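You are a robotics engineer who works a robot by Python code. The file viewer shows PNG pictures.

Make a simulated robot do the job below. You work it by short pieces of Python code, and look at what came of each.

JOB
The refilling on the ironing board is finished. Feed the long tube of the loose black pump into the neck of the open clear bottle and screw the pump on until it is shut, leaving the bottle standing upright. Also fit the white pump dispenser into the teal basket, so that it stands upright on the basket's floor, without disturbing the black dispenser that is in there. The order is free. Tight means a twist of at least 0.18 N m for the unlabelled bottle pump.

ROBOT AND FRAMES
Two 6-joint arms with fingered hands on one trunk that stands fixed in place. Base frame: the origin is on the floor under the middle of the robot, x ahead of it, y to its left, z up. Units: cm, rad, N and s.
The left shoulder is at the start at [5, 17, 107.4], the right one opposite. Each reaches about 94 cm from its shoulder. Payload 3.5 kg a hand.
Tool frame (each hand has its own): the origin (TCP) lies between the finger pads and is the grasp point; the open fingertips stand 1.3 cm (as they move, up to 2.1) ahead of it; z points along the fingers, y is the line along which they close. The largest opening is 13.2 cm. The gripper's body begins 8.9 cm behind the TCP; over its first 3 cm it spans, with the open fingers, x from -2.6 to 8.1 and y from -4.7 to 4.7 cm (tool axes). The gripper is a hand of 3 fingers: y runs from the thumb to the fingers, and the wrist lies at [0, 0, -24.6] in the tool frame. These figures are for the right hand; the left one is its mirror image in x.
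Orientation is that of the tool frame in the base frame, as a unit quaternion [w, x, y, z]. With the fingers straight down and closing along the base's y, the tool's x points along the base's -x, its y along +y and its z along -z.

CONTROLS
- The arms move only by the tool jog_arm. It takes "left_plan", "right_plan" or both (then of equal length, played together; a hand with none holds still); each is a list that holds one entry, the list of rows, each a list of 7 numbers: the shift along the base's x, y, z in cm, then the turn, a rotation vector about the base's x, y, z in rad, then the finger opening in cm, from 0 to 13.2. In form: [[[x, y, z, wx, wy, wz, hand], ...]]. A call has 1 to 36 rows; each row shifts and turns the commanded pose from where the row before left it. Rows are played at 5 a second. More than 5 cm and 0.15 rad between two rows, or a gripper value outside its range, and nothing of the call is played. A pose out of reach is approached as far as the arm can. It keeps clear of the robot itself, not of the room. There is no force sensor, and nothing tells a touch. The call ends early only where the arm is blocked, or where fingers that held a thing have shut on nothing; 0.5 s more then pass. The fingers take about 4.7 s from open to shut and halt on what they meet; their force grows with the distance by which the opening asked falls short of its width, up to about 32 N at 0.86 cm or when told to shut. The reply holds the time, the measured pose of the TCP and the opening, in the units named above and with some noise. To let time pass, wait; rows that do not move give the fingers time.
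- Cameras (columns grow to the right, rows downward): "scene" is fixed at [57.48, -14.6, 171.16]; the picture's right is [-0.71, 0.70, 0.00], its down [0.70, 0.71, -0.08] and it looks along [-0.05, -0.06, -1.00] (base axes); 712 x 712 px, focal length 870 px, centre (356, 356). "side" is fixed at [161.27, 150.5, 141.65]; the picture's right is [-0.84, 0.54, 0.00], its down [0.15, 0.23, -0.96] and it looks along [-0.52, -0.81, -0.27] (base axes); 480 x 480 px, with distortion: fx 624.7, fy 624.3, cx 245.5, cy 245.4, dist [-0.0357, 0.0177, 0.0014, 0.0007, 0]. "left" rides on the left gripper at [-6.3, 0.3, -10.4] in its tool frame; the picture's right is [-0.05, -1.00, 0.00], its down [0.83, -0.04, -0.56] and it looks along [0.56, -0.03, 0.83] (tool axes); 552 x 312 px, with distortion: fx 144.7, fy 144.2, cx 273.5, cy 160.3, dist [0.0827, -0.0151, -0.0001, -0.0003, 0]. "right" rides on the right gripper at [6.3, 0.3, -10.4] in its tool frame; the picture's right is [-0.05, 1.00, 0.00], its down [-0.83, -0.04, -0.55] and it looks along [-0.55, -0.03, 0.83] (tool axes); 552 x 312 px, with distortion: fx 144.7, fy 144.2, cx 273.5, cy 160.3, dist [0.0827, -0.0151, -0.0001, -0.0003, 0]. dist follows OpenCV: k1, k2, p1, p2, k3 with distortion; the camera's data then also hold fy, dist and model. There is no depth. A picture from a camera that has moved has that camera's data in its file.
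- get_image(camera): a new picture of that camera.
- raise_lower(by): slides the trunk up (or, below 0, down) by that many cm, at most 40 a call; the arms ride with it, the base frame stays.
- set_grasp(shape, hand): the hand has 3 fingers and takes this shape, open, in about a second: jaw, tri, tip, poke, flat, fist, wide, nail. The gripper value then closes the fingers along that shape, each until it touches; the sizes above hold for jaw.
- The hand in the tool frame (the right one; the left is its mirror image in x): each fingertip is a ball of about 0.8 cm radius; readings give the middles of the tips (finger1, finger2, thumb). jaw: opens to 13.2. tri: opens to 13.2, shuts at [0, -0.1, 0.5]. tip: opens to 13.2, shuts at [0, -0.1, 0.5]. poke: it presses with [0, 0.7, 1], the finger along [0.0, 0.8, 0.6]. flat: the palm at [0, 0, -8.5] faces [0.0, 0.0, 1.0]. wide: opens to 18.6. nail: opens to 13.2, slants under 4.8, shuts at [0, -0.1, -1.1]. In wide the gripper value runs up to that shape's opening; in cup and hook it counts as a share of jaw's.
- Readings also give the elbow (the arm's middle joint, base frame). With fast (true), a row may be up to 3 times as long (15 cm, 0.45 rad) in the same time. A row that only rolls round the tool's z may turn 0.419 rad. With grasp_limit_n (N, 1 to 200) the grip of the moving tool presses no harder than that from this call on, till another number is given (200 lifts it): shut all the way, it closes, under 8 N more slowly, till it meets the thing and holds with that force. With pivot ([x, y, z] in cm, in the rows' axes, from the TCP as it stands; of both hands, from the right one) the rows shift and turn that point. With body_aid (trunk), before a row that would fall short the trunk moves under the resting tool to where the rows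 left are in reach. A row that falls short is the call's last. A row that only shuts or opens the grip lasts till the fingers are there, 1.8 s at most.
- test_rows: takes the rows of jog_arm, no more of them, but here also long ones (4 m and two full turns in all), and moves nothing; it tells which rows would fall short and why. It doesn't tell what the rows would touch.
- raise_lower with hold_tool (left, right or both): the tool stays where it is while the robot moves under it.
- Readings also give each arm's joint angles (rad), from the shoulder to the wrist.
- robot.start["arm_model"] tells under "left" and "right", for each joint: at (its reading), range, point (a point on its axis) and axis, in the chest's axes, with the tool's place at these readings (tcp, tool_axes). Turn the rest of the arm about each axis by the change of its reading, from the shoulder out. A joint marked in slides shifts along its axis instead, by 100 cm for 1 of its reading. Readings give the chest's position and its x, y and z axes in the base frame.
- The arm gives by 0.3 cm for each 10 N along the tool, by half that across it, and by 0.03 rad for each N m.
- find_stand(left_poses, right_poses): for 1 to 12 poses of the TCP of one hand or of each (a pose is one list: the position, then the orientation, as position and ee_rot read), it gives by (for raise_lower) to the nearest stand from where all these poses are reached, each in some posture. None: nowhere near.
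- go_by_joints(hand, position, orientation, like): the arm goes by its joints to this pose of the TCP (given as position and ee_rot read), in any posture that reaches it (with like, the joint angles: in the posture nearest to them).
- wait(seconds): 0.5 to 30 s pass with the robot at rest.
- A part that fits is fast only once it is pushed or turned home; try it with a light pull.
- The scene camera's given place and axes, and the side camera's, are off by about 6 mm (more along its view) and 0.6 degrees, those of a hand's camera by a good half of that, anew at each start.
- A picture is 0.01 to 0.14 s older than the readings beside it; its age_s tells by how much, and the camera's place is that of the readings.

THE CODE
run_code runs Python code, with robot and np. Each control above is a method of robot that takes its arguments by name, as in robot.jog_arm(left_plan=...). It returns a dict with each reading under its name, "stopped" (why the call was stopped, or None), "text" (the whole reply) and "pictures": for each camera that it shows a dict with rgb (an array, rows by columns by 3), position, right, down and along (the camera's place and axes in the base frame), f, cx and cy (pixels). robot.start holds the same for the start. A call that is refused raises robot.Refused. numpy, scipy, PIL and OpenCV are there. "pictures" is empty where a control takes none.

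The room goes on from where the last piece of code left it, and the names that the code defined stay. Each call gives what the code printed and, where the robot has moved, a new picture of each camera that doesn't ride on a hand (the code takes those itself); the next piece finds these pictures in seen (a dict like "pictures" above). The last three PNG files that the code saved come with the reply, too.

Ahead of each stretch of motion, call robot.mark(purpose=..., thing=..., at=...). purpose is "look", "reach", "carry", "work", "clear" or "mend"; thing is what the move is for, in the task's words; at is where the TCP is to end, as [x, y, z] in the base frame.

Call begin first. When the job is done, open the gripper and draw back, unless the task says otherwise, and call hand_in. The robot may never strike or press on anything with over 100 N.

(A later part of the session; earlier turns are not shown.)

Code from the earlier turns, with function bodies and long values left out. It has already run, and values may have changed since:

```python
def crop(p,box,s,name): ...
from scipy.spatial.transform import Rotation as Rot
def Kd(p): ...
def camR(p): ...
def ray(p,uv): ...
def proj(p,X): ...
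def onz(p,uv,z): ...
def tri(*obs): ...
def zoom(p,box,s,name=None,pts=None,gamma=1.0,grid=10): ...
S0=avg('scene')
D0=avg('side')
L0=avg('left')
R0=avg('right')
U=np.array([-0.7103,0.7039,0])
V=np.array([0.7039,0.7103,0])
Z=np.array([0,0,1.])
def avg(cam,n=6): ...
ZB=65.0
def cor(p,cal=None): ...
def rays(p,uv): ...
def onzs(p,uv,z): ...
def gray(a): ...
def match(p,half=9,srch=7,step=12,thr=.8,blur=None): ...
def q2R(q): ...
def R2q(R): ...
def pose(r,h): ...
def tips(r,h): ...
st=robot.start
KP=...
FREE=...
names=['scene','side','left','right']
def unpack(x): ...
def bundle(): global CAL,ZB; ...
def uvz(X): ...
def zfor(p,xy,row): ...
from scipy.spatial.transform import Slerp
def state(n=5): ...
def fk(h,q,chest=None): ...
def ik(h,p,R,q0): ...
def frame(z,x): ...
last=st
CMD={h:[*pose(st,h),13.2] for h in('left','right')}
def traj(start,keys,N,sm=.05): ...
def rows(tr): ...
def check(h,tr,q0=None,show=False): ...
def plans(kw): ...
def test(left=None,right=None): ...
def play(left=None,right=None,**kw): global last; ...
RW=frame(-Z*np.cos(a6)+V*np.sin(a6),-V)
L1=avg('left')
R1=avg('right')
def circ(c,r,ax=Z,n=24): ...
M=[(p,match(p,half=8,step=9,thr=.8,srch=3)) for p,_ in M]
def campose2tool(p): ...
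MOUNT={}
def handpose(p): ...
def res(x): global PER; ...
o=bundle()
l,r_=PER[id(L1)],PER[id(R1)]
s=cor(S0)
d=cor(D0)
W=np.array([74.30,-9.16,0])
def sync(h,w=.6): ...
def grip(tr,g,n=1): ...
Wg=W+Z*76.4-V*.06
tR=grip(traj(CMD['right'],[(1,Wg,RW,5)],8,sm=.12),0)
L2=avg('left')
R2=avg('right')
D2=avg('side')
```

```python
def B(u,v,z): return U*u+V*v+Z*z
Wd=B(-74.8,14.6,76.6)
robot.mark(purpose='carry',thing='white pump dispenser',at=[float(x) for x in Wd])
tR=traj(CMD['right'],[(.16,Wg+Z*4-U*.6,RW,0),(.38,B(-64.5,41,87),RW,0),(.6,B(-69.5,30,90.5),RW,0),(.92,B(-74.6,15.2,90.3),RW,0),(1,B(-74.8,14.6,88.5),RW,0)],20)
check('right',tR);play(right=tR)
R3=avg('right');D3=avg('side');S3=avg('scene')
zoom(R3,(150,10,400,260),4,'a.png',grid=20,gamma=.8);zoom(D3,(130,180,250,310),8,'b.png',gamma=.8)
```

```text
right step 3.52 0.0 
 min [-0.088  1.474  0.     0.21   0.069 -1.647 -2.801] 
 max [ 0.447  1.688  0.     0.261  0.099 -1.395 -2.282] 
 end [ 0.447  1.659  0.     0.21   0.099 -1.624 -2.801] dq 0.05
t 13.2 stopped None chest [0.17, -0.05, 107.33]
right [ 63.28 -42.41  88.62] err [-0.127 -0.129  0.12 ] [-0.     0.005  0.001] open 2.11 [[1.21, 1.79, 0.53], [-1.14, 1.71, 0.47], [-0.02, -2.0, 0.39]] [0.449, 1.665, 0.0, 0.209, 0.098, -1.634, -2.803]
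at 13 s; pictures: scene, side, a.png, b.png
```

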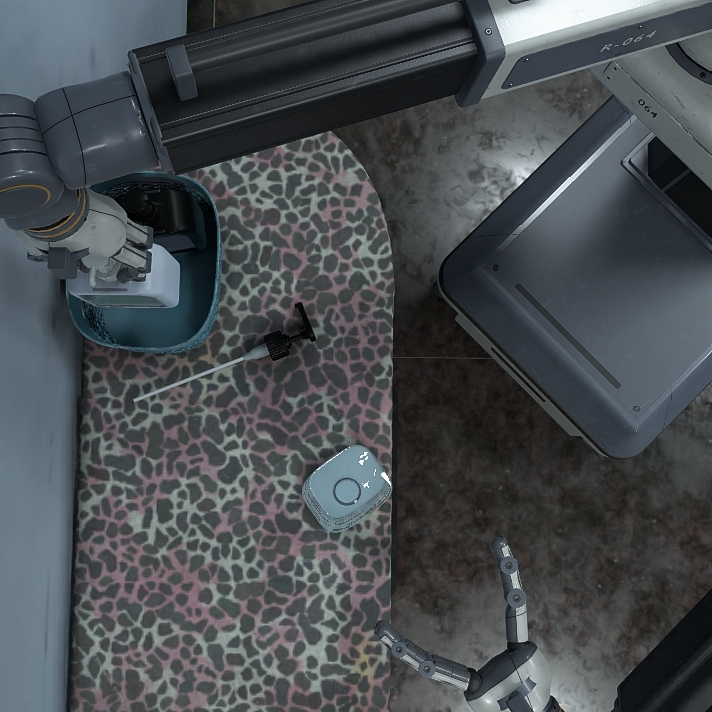

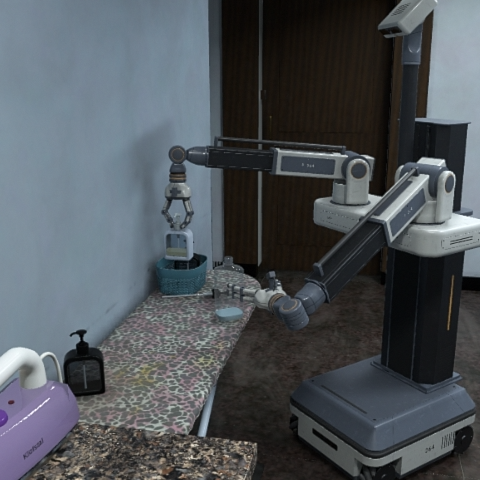

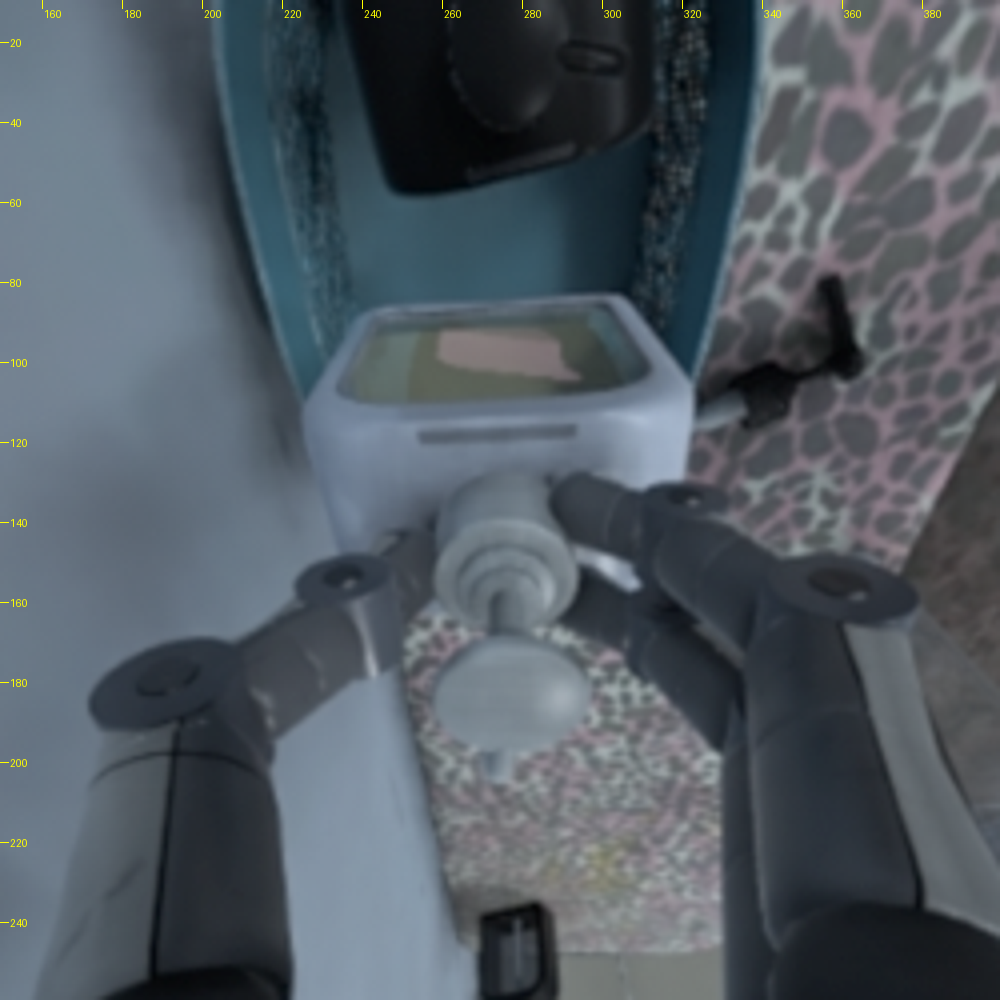

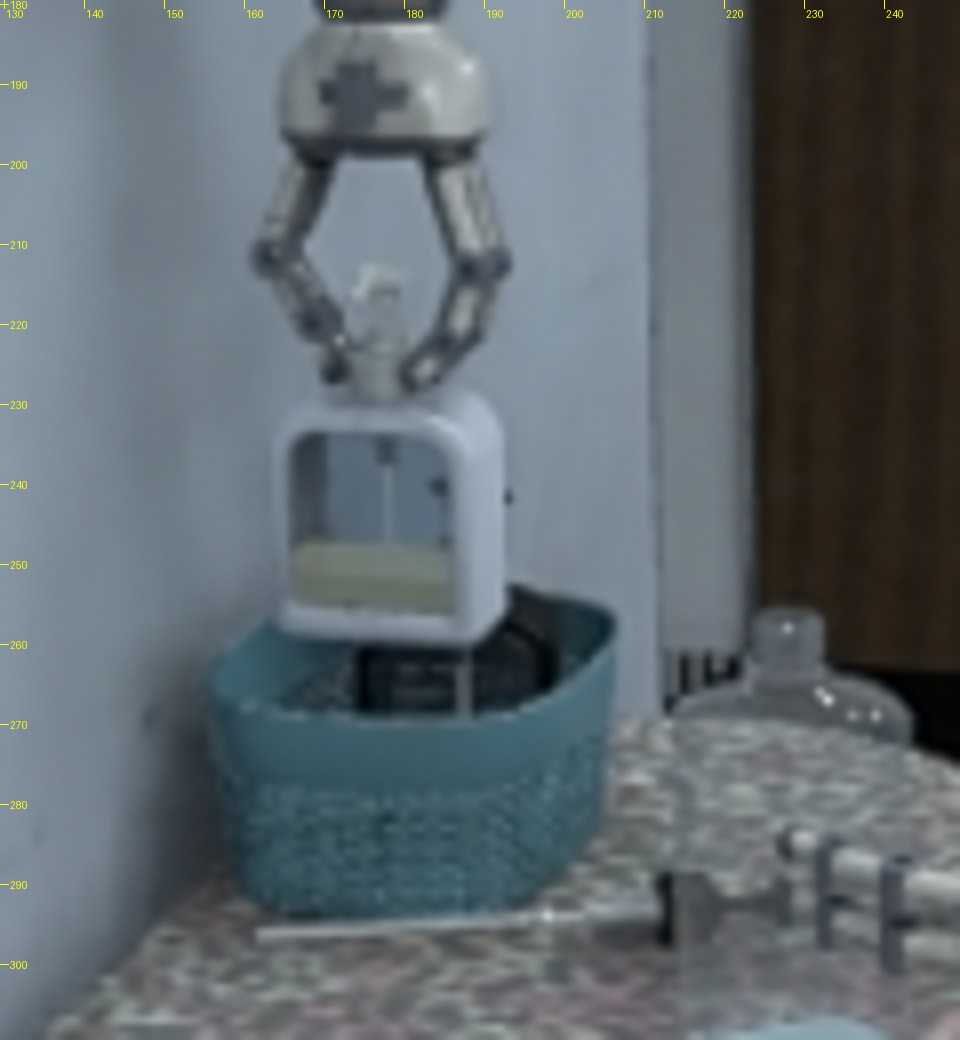

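```python
Wd=B(-74.8,14.65,76.5)
tR=traj(CMD['right'],[(.7,Wd+Z*1.5,RW,0),(1,Wd,RW,0)],12,sm=.08)
play(right=tR)
R4=avg('right');D4=avg('side');S4=avg('scene')
zoom(R4,(150,10,400,260),4,'a.png',grid=20,gamma=.8);zoom(D4,(130,200,250,310),8,'b.png',gamma=.8)
for p in (R3,R4):
    m=match(p,half=7,step=8,thr=.85,srch=4);print(len(m),m[:,4:].mean(0),m[:,4:].std(0));M.append((p,m))
o=bundle();res(o.x);s=cor(S0)
pp=onzs(s,[(133.5,400.3),(243,357.7),(263.3,336.5),(272.7,360),(279.5,330),(288.7,353.5),(290,339.8),(311.5,331),(300,301.5),(315.3,339.5)],ZB+1.56)
t=pp[0]-pp[7];t/=np.linalg.norm(t);C=pp[2:6].mean(0);print(t,C)
print('neck',tri((s,(346.5,491)),(PER[id(L1)],(260,66))))
zoom(S4,(40,150,330,420),4,'c.png',grid=20,gamma=.7)
```

```text
t 15.9 stopped None chest [0.14, -0.03, 107.34]
right [ 63.46 -42.29  76.78] err [ 0.017 -0.044  0.28 ] [-0.     0.005  0.001] open 2.11 [[1.21, 1.79, 0.53], [-1.14, 1.71, 0.47], [-0.02, -2.0, 0.39]] [0.447, 1.475, 0.0, 0.209, 0.098, -1.443, -2.819]
109 [0.706 0.15 ] [0.172 0.182]
187 [2.089 0.102] [0.82  0.293]
{'scene': array([ 0.016, -0.054, -0.714,  0.003,  0.006, -0.008]), 'side': array([ 0.217, -0.209, -0.322, -0.005,  0.004,  0.006]), 'left': array([ 0.123,  0.055,  0.013, -0.006,  0.002, -0.005]), 'right': array([-0.174,  0.341, -0.589, -0.003, -0.001,  0.   ])} ZB 64.00623382817417 +- 0.10991506826432329 rms 0.39019822772980534
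[ 0.922 -0.388  0.   ] [ 56.962 -28.093  65.566]
neck (array([ 62.199, -10.282,  84.416]), [0.05, 0.05])
at 16 s; pictures: scene, side, a.png, b.png, c.png
```

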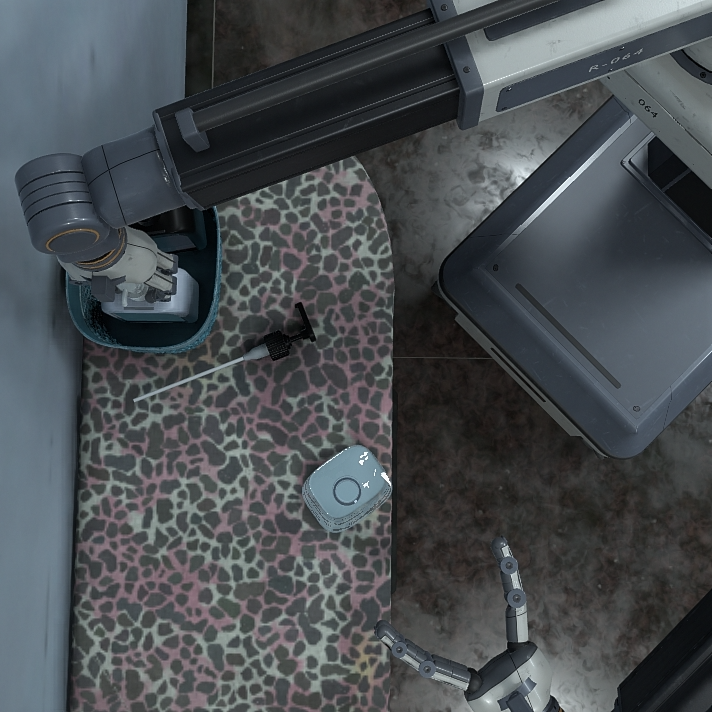

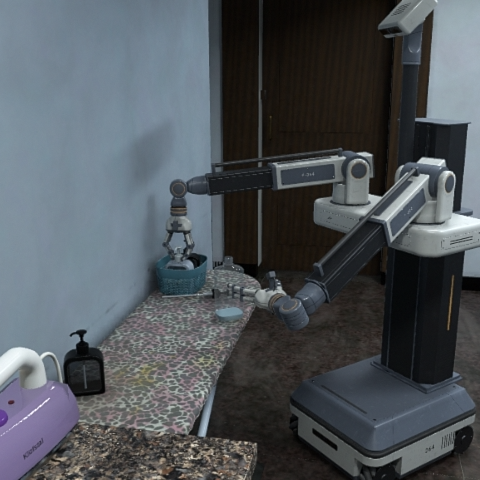

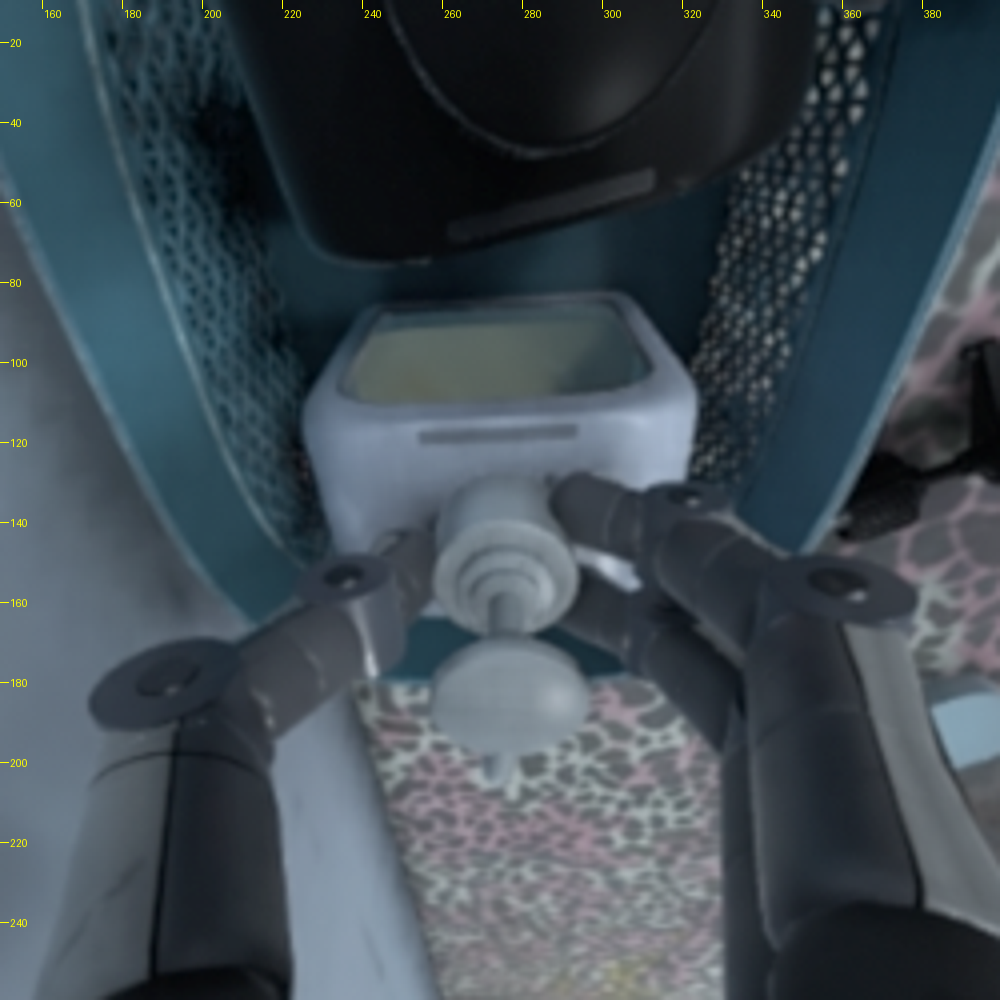

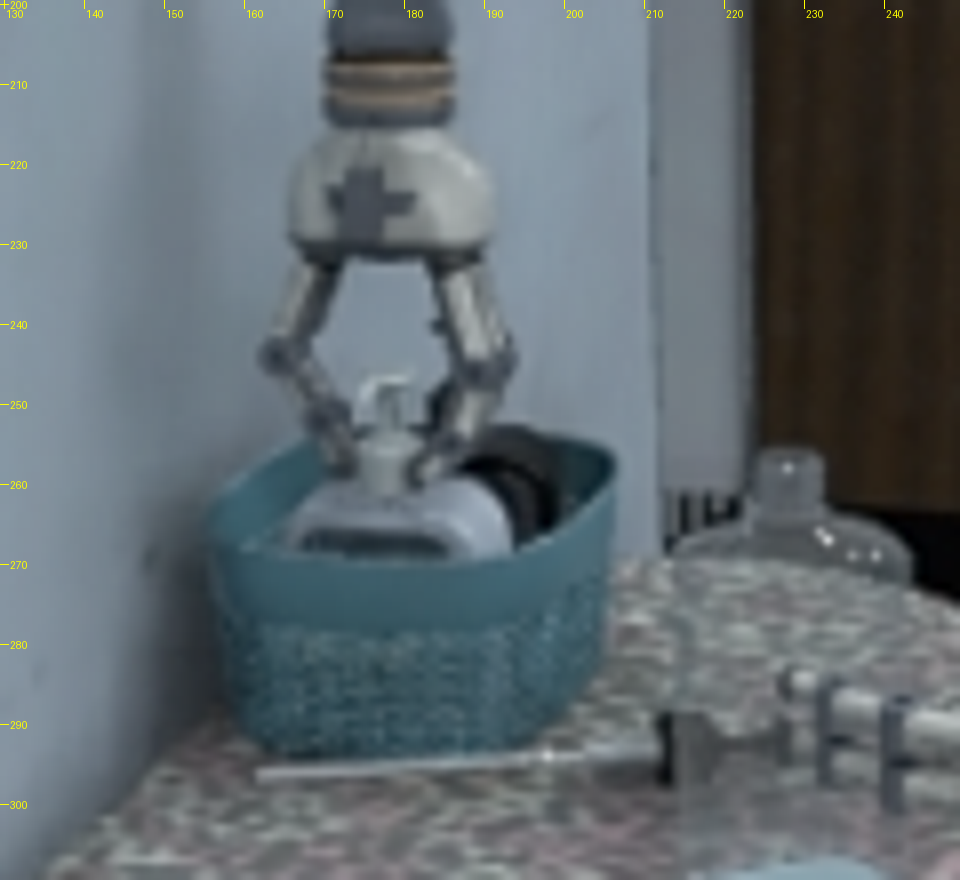

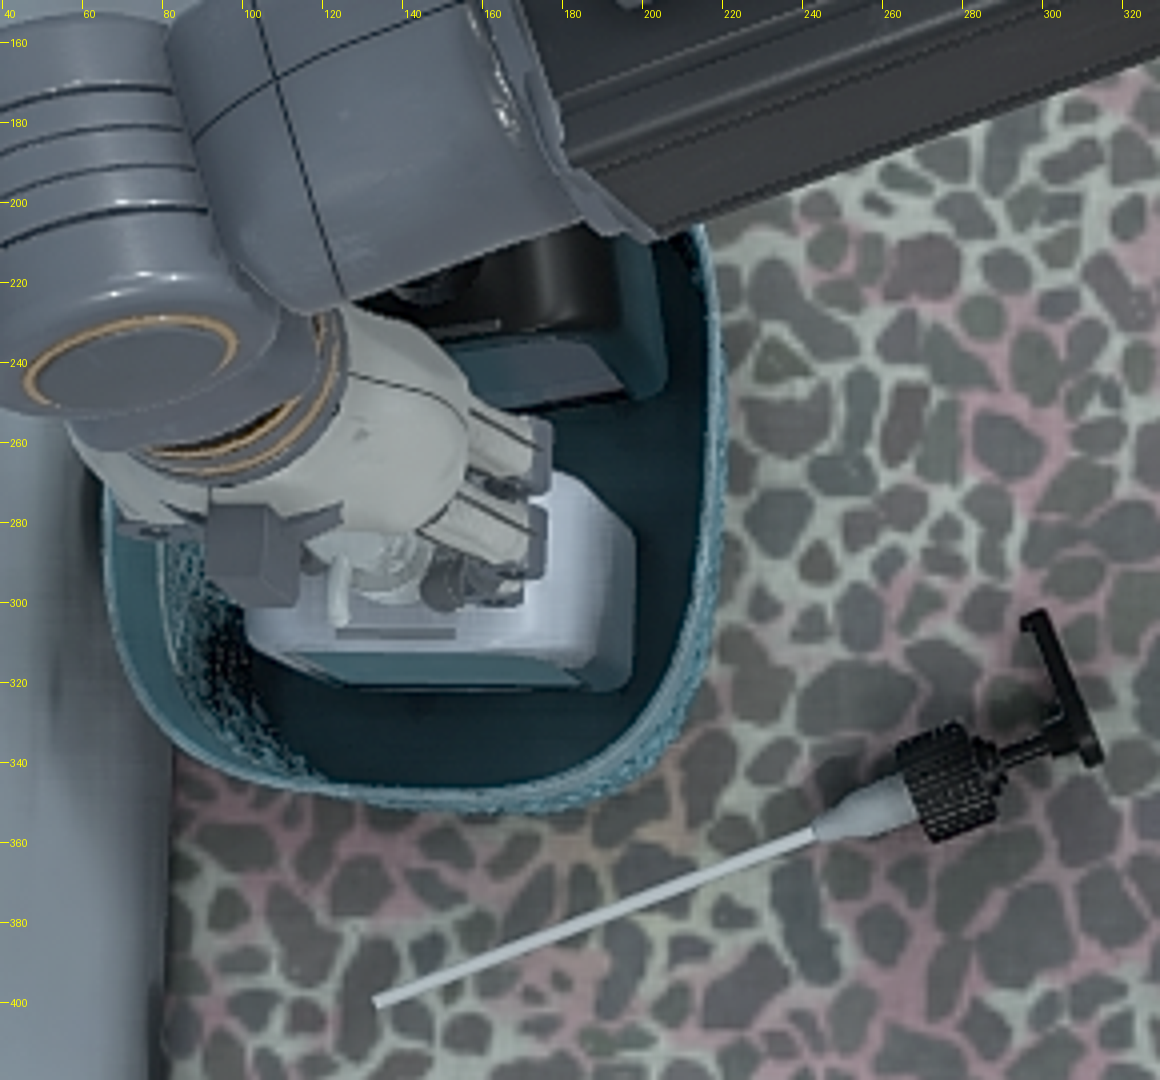

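```python
up=B(-73.8,14.6,84.5)
robot.mark(purpose='clear',thing='white pump dispenser',at=[float(x) for x in up])
t1=grip([tuple(CMD['right'])],5.2)
t1+=traj(t1[-1],[(.75,Wd+Z*6,RW,5.2),(1,up,RW,5.2)],5,sm=.08)[1:]
RP=frame(-Z,-t);dL=np.array([-.155,-.988,0]);RL=frame(dL,-Z);NK=np.array([62.2,-10.28,84.41])
Lg=np.array([NK[0],NK[1],77.])-.5*dL
sync('left')
tR=traj(t1[-1],[(.3,B(-66.5,17.5,85.5),Slerp([0,1],Rot.concatenate([RW,RP]))(.4),5),(.66,C+Z*15,RP,5),(1,C+Z*5.5,RP,5)],17)
tL=traj(CMD['left'],[(.4,Lg-dL*8,RL,13.2),(.7,Lg-dL*4,RL,13.2),(1,Lg,RL,11)],17)
check('right',tR);check('left',tL)
play(right=t1)
robot.mark(purpose='reach',thing='loose black pump and the open clear bottle',at=[float(x) for x in C+Z*.45])
play(tL,tR)
R5=avg('right');L5=avg('left');D5=avg('side');S5=avg('scene')
pts=np.vstack([circ(C+t*1.06,1.56,t),circ(C-t*1.06,1.56,t),[C+t*k for k in (4.3,8,12,18.6,-4.7)]])
zoom(R5,(170,50,380,240),6,'a.png',grid=10,gamma=.6,pts=proj(cor(R5),pts))
zoom(L5,(100,0,450,312),3.5,'b.png',grid=20,gamma=.8,pts=proj(cor(L5),circ(NK,1.38)))
zoom(S5,(260,400,480,620),5,'c.png',grid=20,gamma=.8)
```

```text
right step 2.09 0.149 
 min [ 0.211  1.354  0.     0.112 -0.    -1.571 -2.802] 
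 max [ 0.442  1.613  0.     0.198  0.099 -1.354 -1.383] 
 end [ 0.211  1.354  0.     0.124 -0.    -1.354 -1.383] dq 0.17
left step 1.26 0.001 
 min [-0.041  1.109 -0.     0.263  1.425 -1.88  -0.464] 
 max [ 0.19   1.143  0.     0.274  1.519 -1.674 -0.446] 
 end [-0.041  1.109 -0.     0.263  1.519 -1.674 -0.464] dq 0.02
t 18.5 stopped None chest [0.16, -0.03, 107.33]
right [ 62.63 -41.63  84.7 ] err [-0.067 -0.053  0.2  ] [-0.002  0.004  0.001] open 5.15 [[1.23, 3.44, 0.54], [-1.24, 3.45, 0.59], [-0.06, -3.46, 0.46]] [0.443, 1.602, 0.0, 0.197, 0.098, -1.569, -2.803]
t 22.4 stopped None chest [0.15, -0.03, 107.33]
left [62.25 -9.75 76.89] err [-0.028  0.036 -0.11 ] [ 0.007  0.    -0.01 ] open 10.51 [[-1.19, 6.23, 0.5], [1.17, 6.23, 0.54], [0.03, -6.26, 0.41]] [-0.04, 1.114, 0.0, 0.264, 1.511, -1.677, -0.461]
right [ 56.77 -28.18  71.21] err [-0.192 -0.087  0.144] [ 0.003 -0.005  0.002] open 5.02 [[1.19, 3.27, 0.58], [-1.24, 3.45, 0.59], [-0.06, -3.46, 0.46]] [0.211, 1.36, 0.0, 0.12, 0.002, -1.356, -1.386]
at 22 s; pictures: scene, side, a.png, b.png, c.png
```

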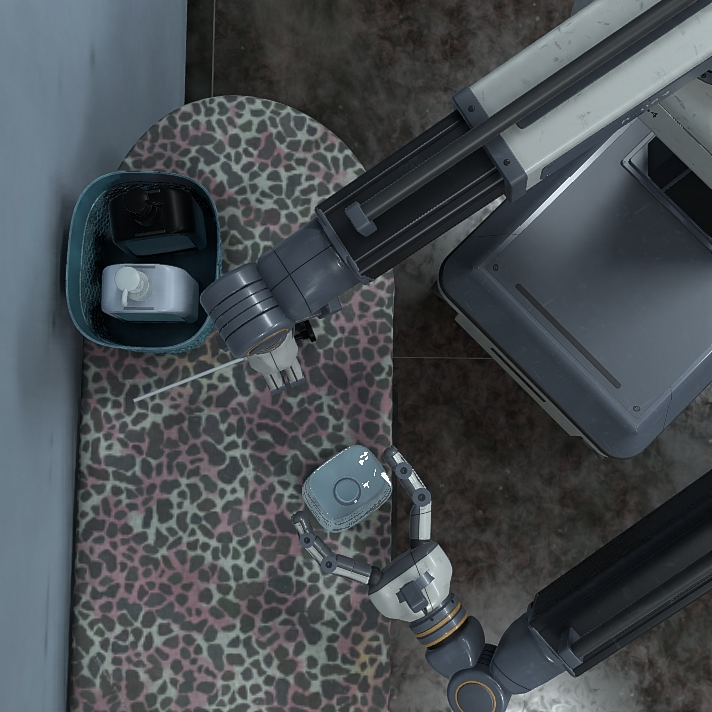

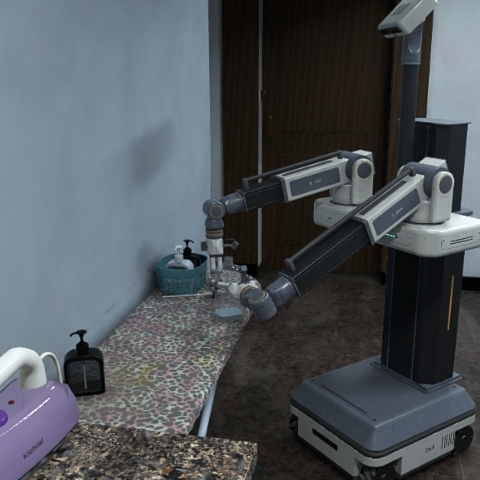

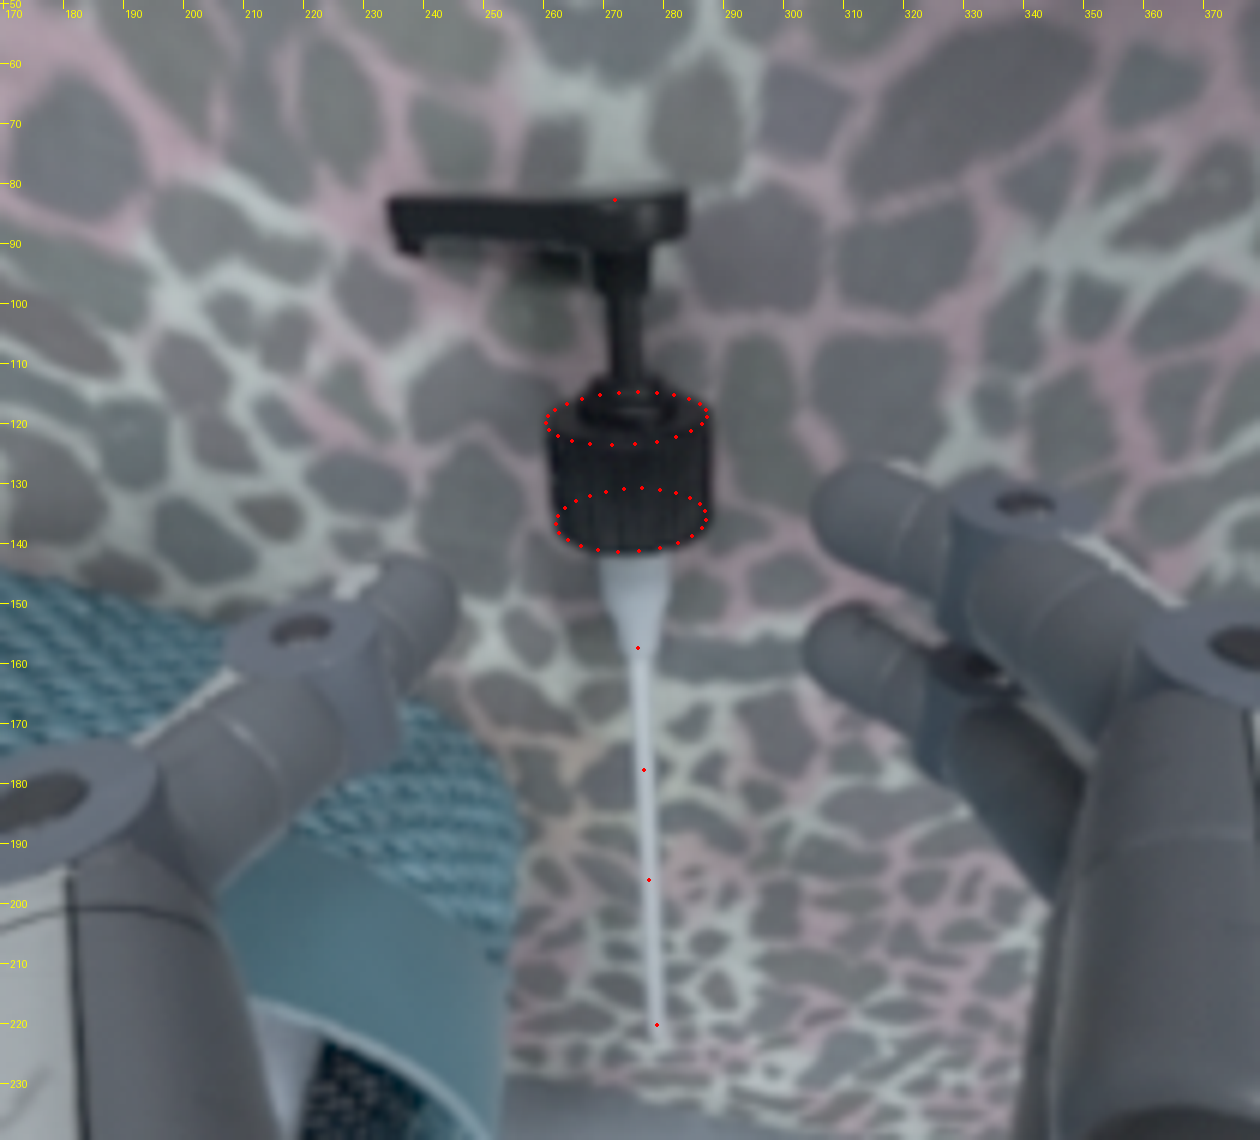

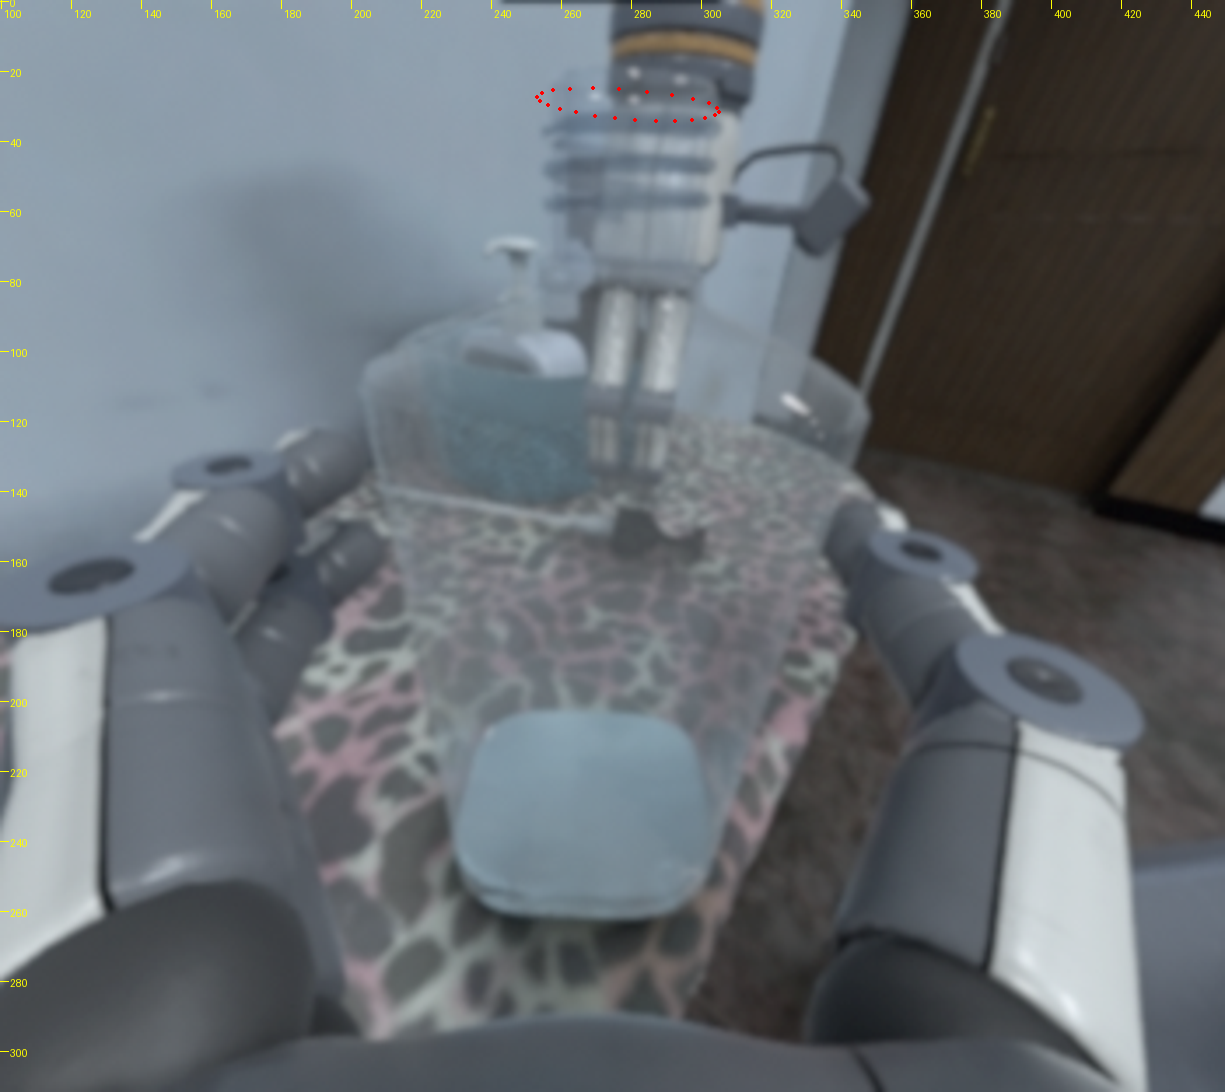

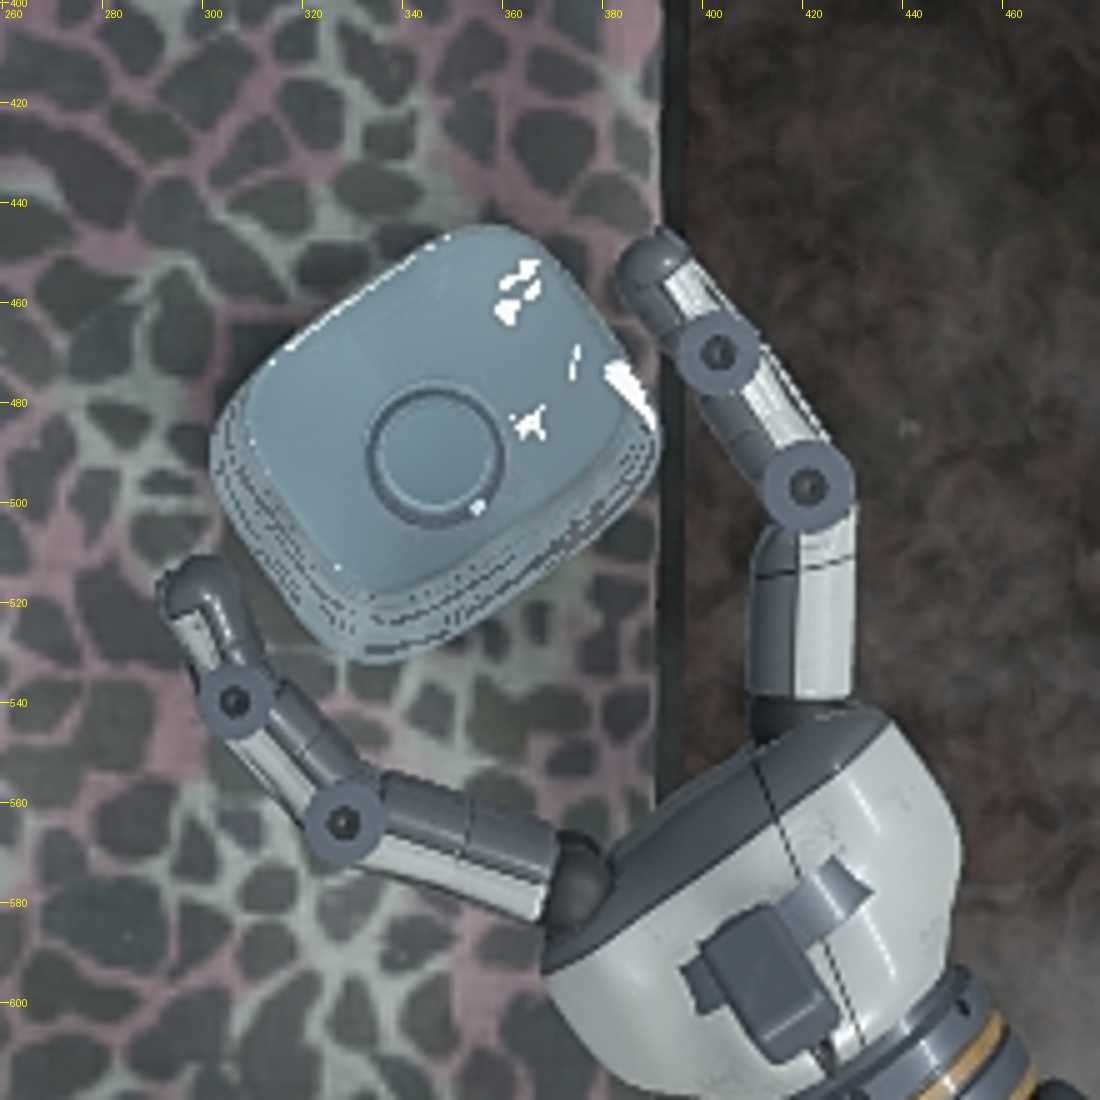

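```python
sync('right',.85)
tR=grip(traj(CMD['right'],[(1,C+Z*.42,RP,4.6)],6,sm=.12),0)
tL=[tuple(CMD['left'])]+[(CMD['left'][0],CMD['left'][1],g) for g in (10.3,10,9.7,9.4,9.1,8.8,0)]
play(tL,tR,grasp_limit_n=15)
R6=avg('right');L6=avg('left');D6=avg('side');S6=avg('scene')
zoom(R6,(170,70,380,280),5,'a.png',grid=10,gamma=.6,pts=proj(cor(R6),pts))
zoom(L6,(100,0,450,312),3.5,'b.png',grid=20,gamma=.8,pts=proj(cor(L6),circ(NK,1.38)))
zoom(S6,(260,400,480,620),5,'c.png',grid=20,gamma=.8)
```

```text
t 25.0 stopped None chest [0.16, -0.04, 107.33]
left [62.21 -9.76 76.91] err [-0.068  0.026 -0.09 ] [ 0.005  0.001 -0.008] open 7.91 [[-1.12, 4.78, 0.51], [1.09, 4.7, 0.49], [0.02, -5.08, 0.44]] [-0.04, 1.114, 0.0, 0.264, 1.511, -1.677, -0.461]
right [ 57.08 -27.94  66.07] err [0.118 0.153 0.084] [ 0.003 -0.005  0.002] open 2.81 [[1.16, 2.07, 0.51], [-1.24, 2.07, 0.51], [0.01, -2.33, 0.35]] [0.209, 1.269, 0.0, 0.136, 0.002, -1.265, -1.382]
at 25 s; pictures: scene, side, a.png, b.png, c.png
```

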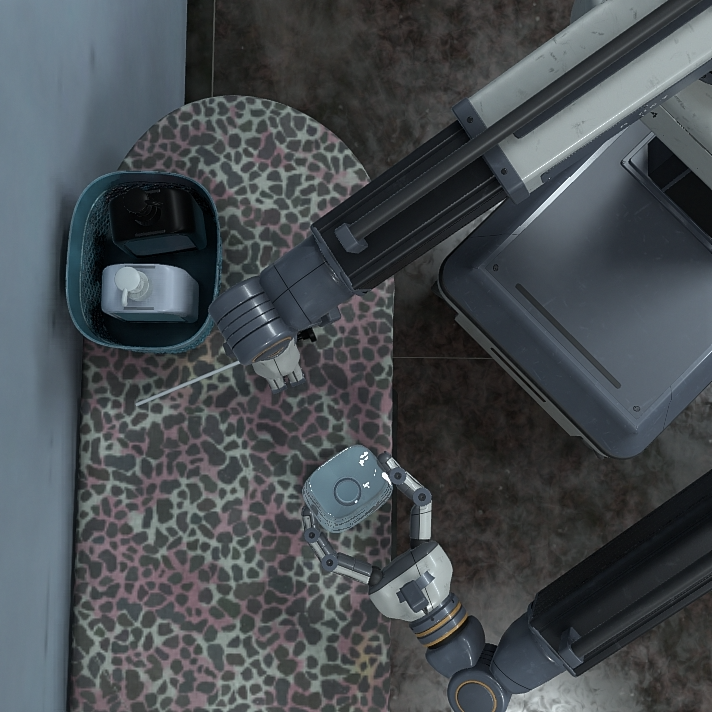

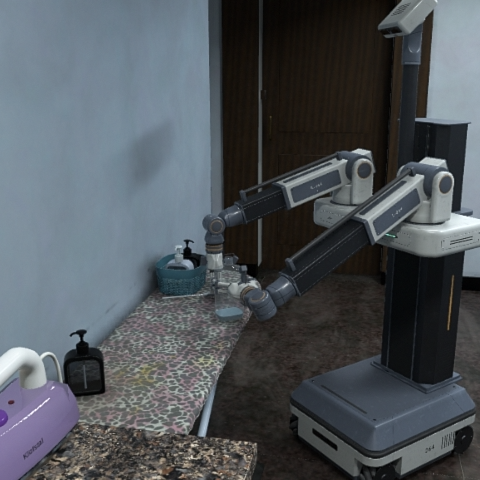

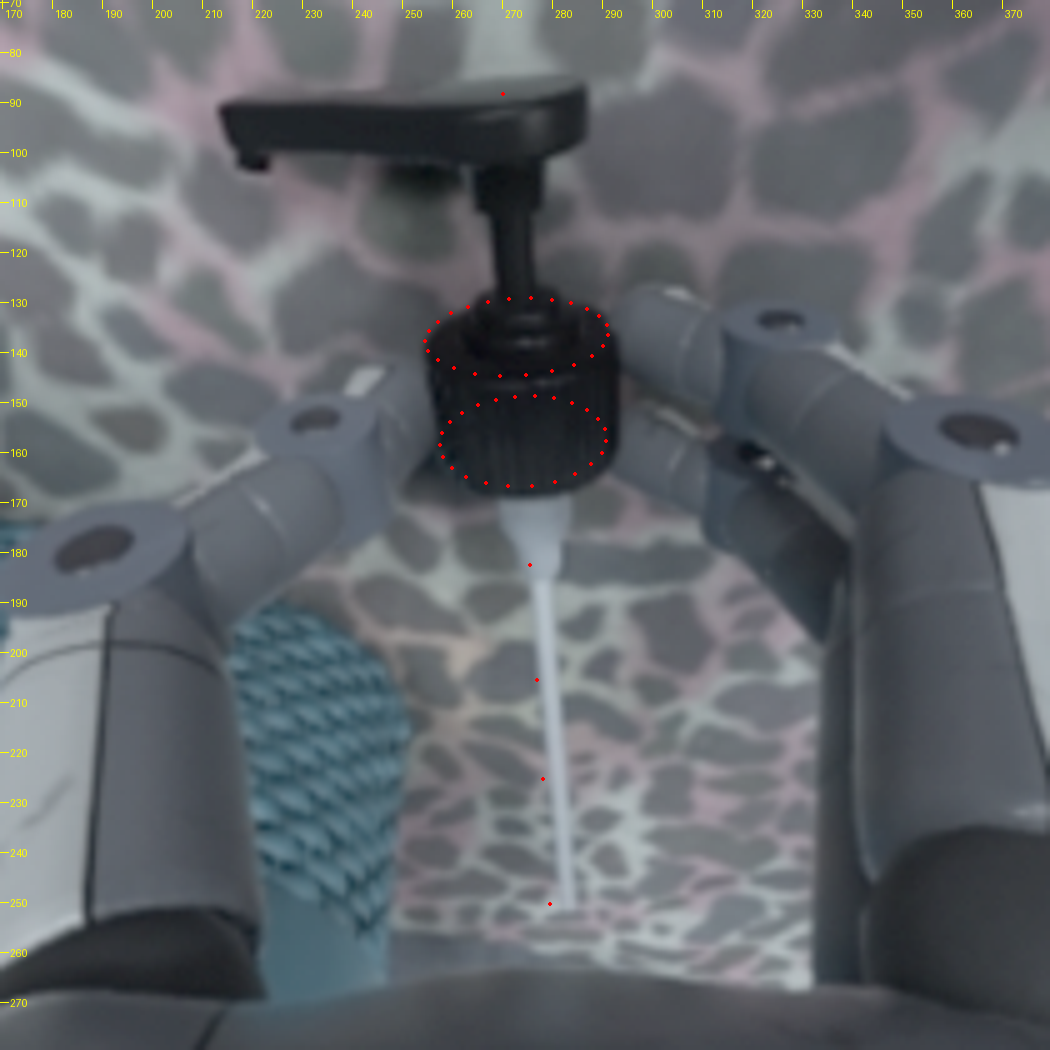

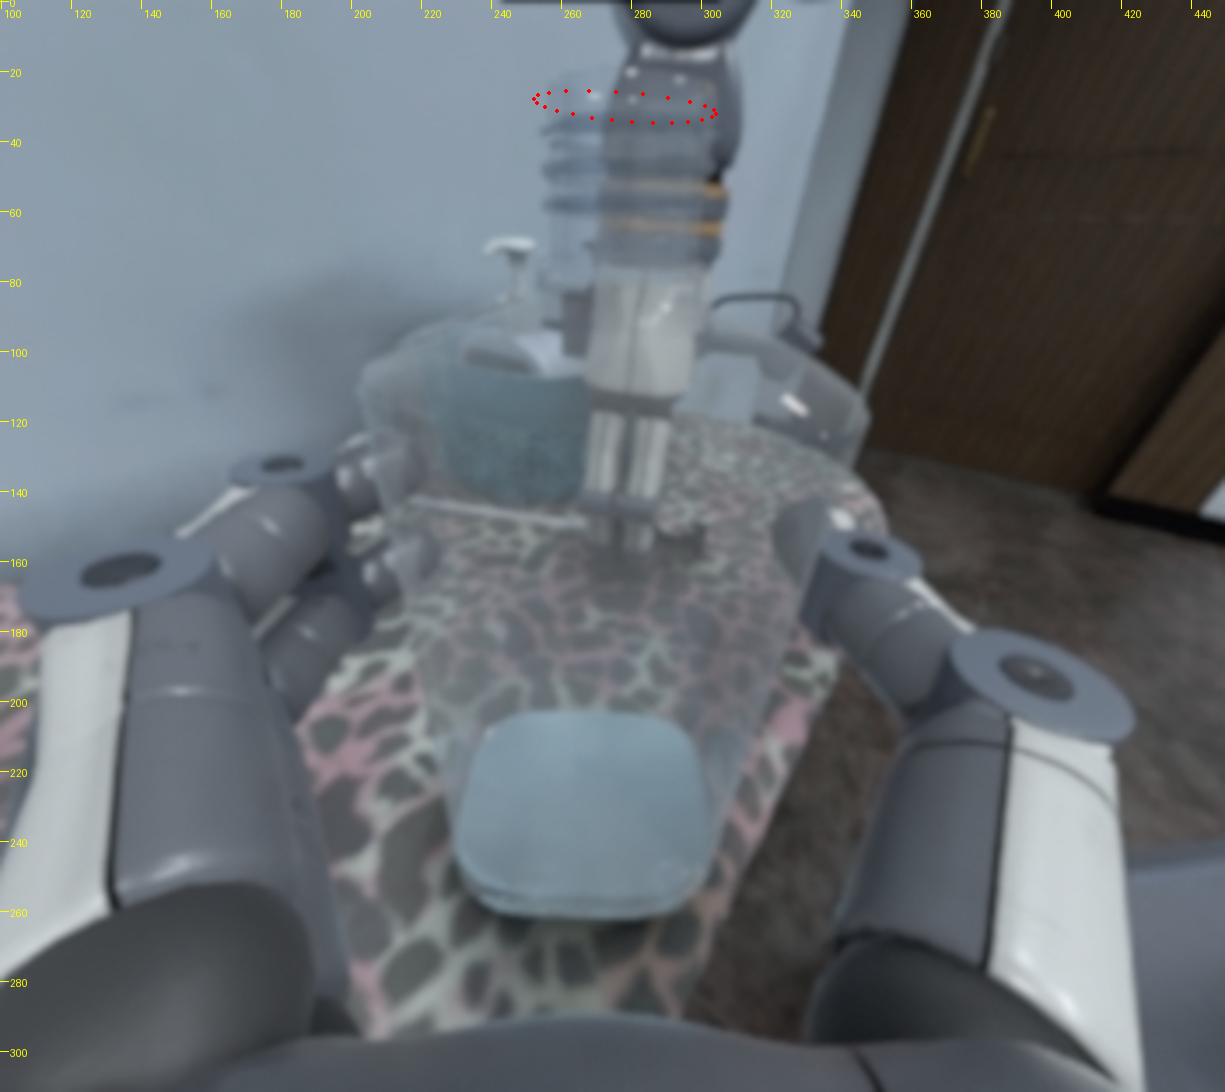

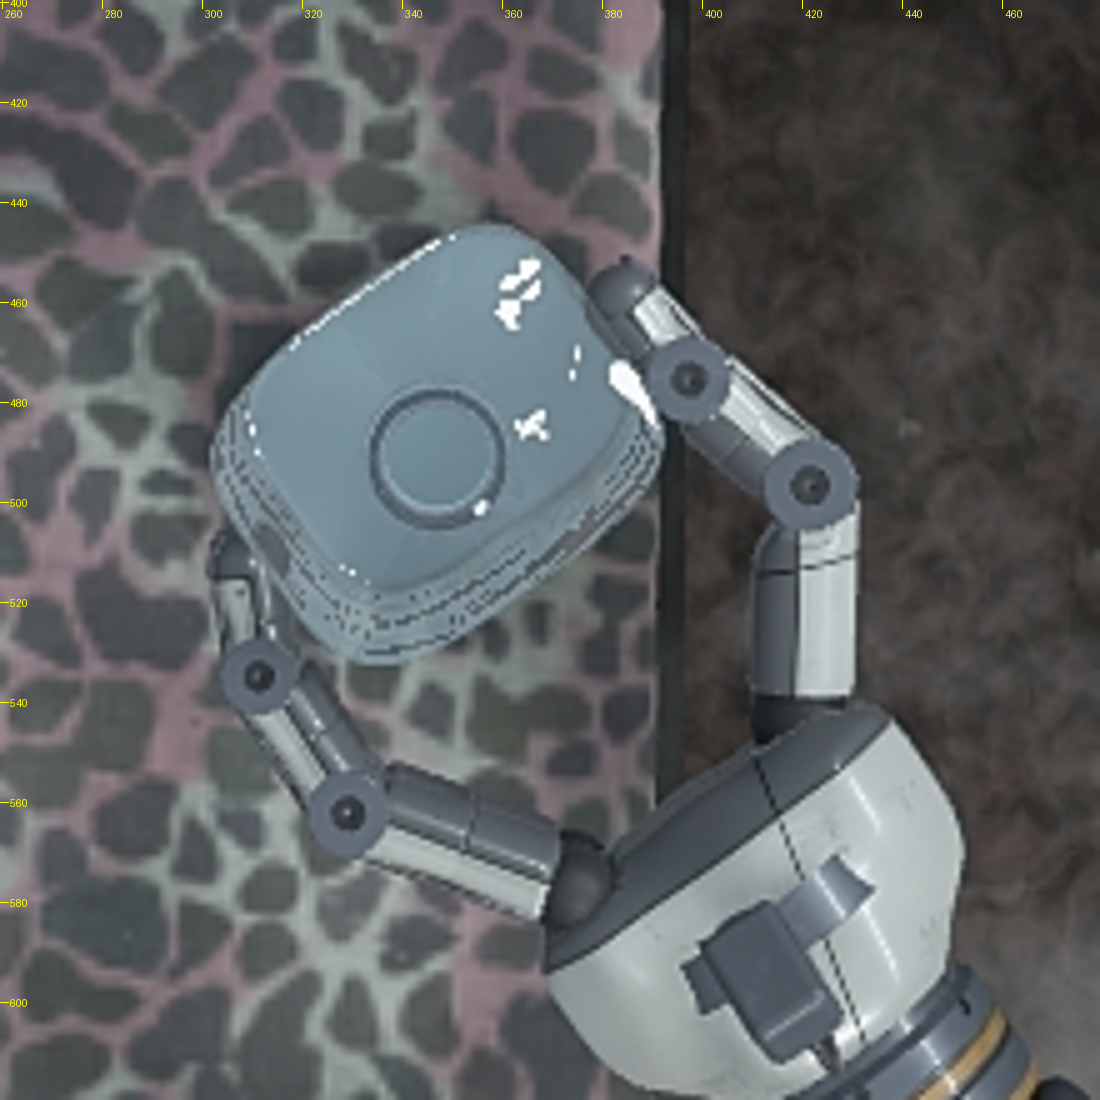

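```python
NK=np.array([62.13,-10.23,84.55])
aI=np.radians(54);dI=np.array([np.cos(aI),np.sin(aI),0])
cin=np.array([0,0,.45]);tipin=np.array([-18.6,.45,.45])
ax=(cin-tipin)/np.linalg.norm(cin-tipin)
def upright(R,ax):
    a=R.apply(ax);w=np.cross(a,Z);return Rot.from_rotvec(w/np.linalg.norm(w)*np.arcsin(np.linalg.norm(w)))*R
RI=upright(frame(dI,Z),ax)
Ph=NK+Z*2.5-RI.apply(tipin)
sl=Slerp([0,1],Rot.concatenate([RP,RI]))
tR=traj(CMD['right'],[(.2,C+Z*10+[-.3,.6,0],sl(.02),0),(.6,np.array([57.5,-22,96]),sl(.6),0),(.87,Ph+[-1.8,-3.8,1],RI,0),(1,Ph,RI,0)],27)
check('right',tR);test(right=tR)
for p,R,g in tR: print(p,p+R.apply(tipin),p+R.apply([0,0,-24.6]))
```

```text
right step 2.51 0.158 
 min [ 0.211  1.264 -0.     0.023 -0.    -1.856 -1.383] 
 max [ 0.489  1.593  0.     0.148  1.584 -1.253 -0.008] 
 end [ 0.31   1.531 -0.     0.025  1.584 -1.253 -0.017] dq 0.12
every row is in reach
right fingertips at the last pose, as now bent (base frame): [[63.9, -11.4, 106.8], [63.9, -11.4, 104.4], [60.3, -8.9, 105.7]]
[ 56.962 -28.093  65.986] [ 74.277 -34.901  65.536] [ 56.962 -28.093  90.586]
[ 56.96  -28.091  66.025] [ 74.275 -34.9    65.573] [ 56.961 -28.094  90.625]
[ 56.952 -28.074  66.302] [ 74.261 -34.896  65.839] [ 56.96  -28.101  90.902]
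[ 56.922 -28.015  67.242] [ 74.212 -34.883  66.74 ] [ 56.954 -28.124  91.842]
[ 56.871 -27.913  68.867] [ 74.128 -34.86   68.296] [ 56.943 -28.163  93.466]
[ 56.805 -27.775  71.022] [ 74.012 -34.834  70.351] [ 56.934 -28.229  95.617]
[ 56.747 -27.592  73.304] [ 73.852 -34.874  72.43 ] [ 56.987 -28.459  97.888]
[ 56.73  -27.306  75.504] [ 73.576 -35.098  74.135] [ 57.21  -29.159 100.03 ]
[ 56.772 -26.827  77.879] [ 73.031 -35.556  75.466] [ 57.632 -30.67  102.162]
[ 56.852 -26.253  80.165] [ 72.249 -35.987  76.35 ] [ 57.996 -32.61  103.902]
[ 56.95  -25.605  82.59 ] [ 71.219 -36.215  77.096] [ 58.14  -34.767 105.389]
[ 57.049 -24.953  85.017] [ 70.054 -36.131  77.786] [ 57.984 -36.805 106.553]
[ 57.144 -24.335  87.316] [ 68.859 -35.749  78.437] [ 57.562 -38.549 107.389]
[ 57.243 -23.682  89.742] [ 67.533 -35.019  79.161] [ 56.841 -40.136 108.025]
[ 57.345 -23.051  92.03 ] [ 66.252 -34.006  79.906] [ 55.918 -41.339 108.421]
[ 57.495 -22.298  94.376] [ 64.941 -32.534  80.732] [ 54.751 -42.178 108.603]
[ 57.737 -21.393  96.444] [ 63.82  -30.655  81.491] [ 53.54  -42.421 108.501]
[ 58.109 -20.209  98.442] [ 62.812 -28.151  82.281] [ 52.193 -42.033 108.131]
[ 58.546 -18.9   100.34 ] [ 61.967 -25.256  83.186] [ 50.765 -41.065 107.646]
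[ 58.973 -17.634 102.116] [ 61.305 -22.28   84.246] [ 49.34  -39.688 107.212]
[ 59.431 -16.294 103.915] [ 60.804 -19.028  85.557] [ 47.865 -37.805 106.856]
[ 59.896 -15.017 105.291] [ 60.629 -16.139  86.728] [ 46.79  -35.793 106.625]
[ 60.451 -13.657 106.025] [ 60.839 -13.72   87.418] [ 46.375 -33.828 106.395]
[ 61.038 -12.351 106.059] [ 61.319 -12.044  87.453] [ 46.63  -32.29  106.108]
[ 61.502 -11.361 105.856] [ 61.767 -10.997  87.251] [ 47.044 -31.263 105.857]
[ 61.774 -10.787 105.706] [ 62.039 -10.423  87.101] [ 47.315 -30.689 105.706]
[ 61.854 -10.618 105.662] [ 62.119 -10.254  87.056] [ 47.395 -30.52  105.662]
[ 61.865 -10.594 105.655] [ 62.13 -10.23  87.05] [ 47.406 -30.496 105.655]
at 25 s; pictures: scene, side
```

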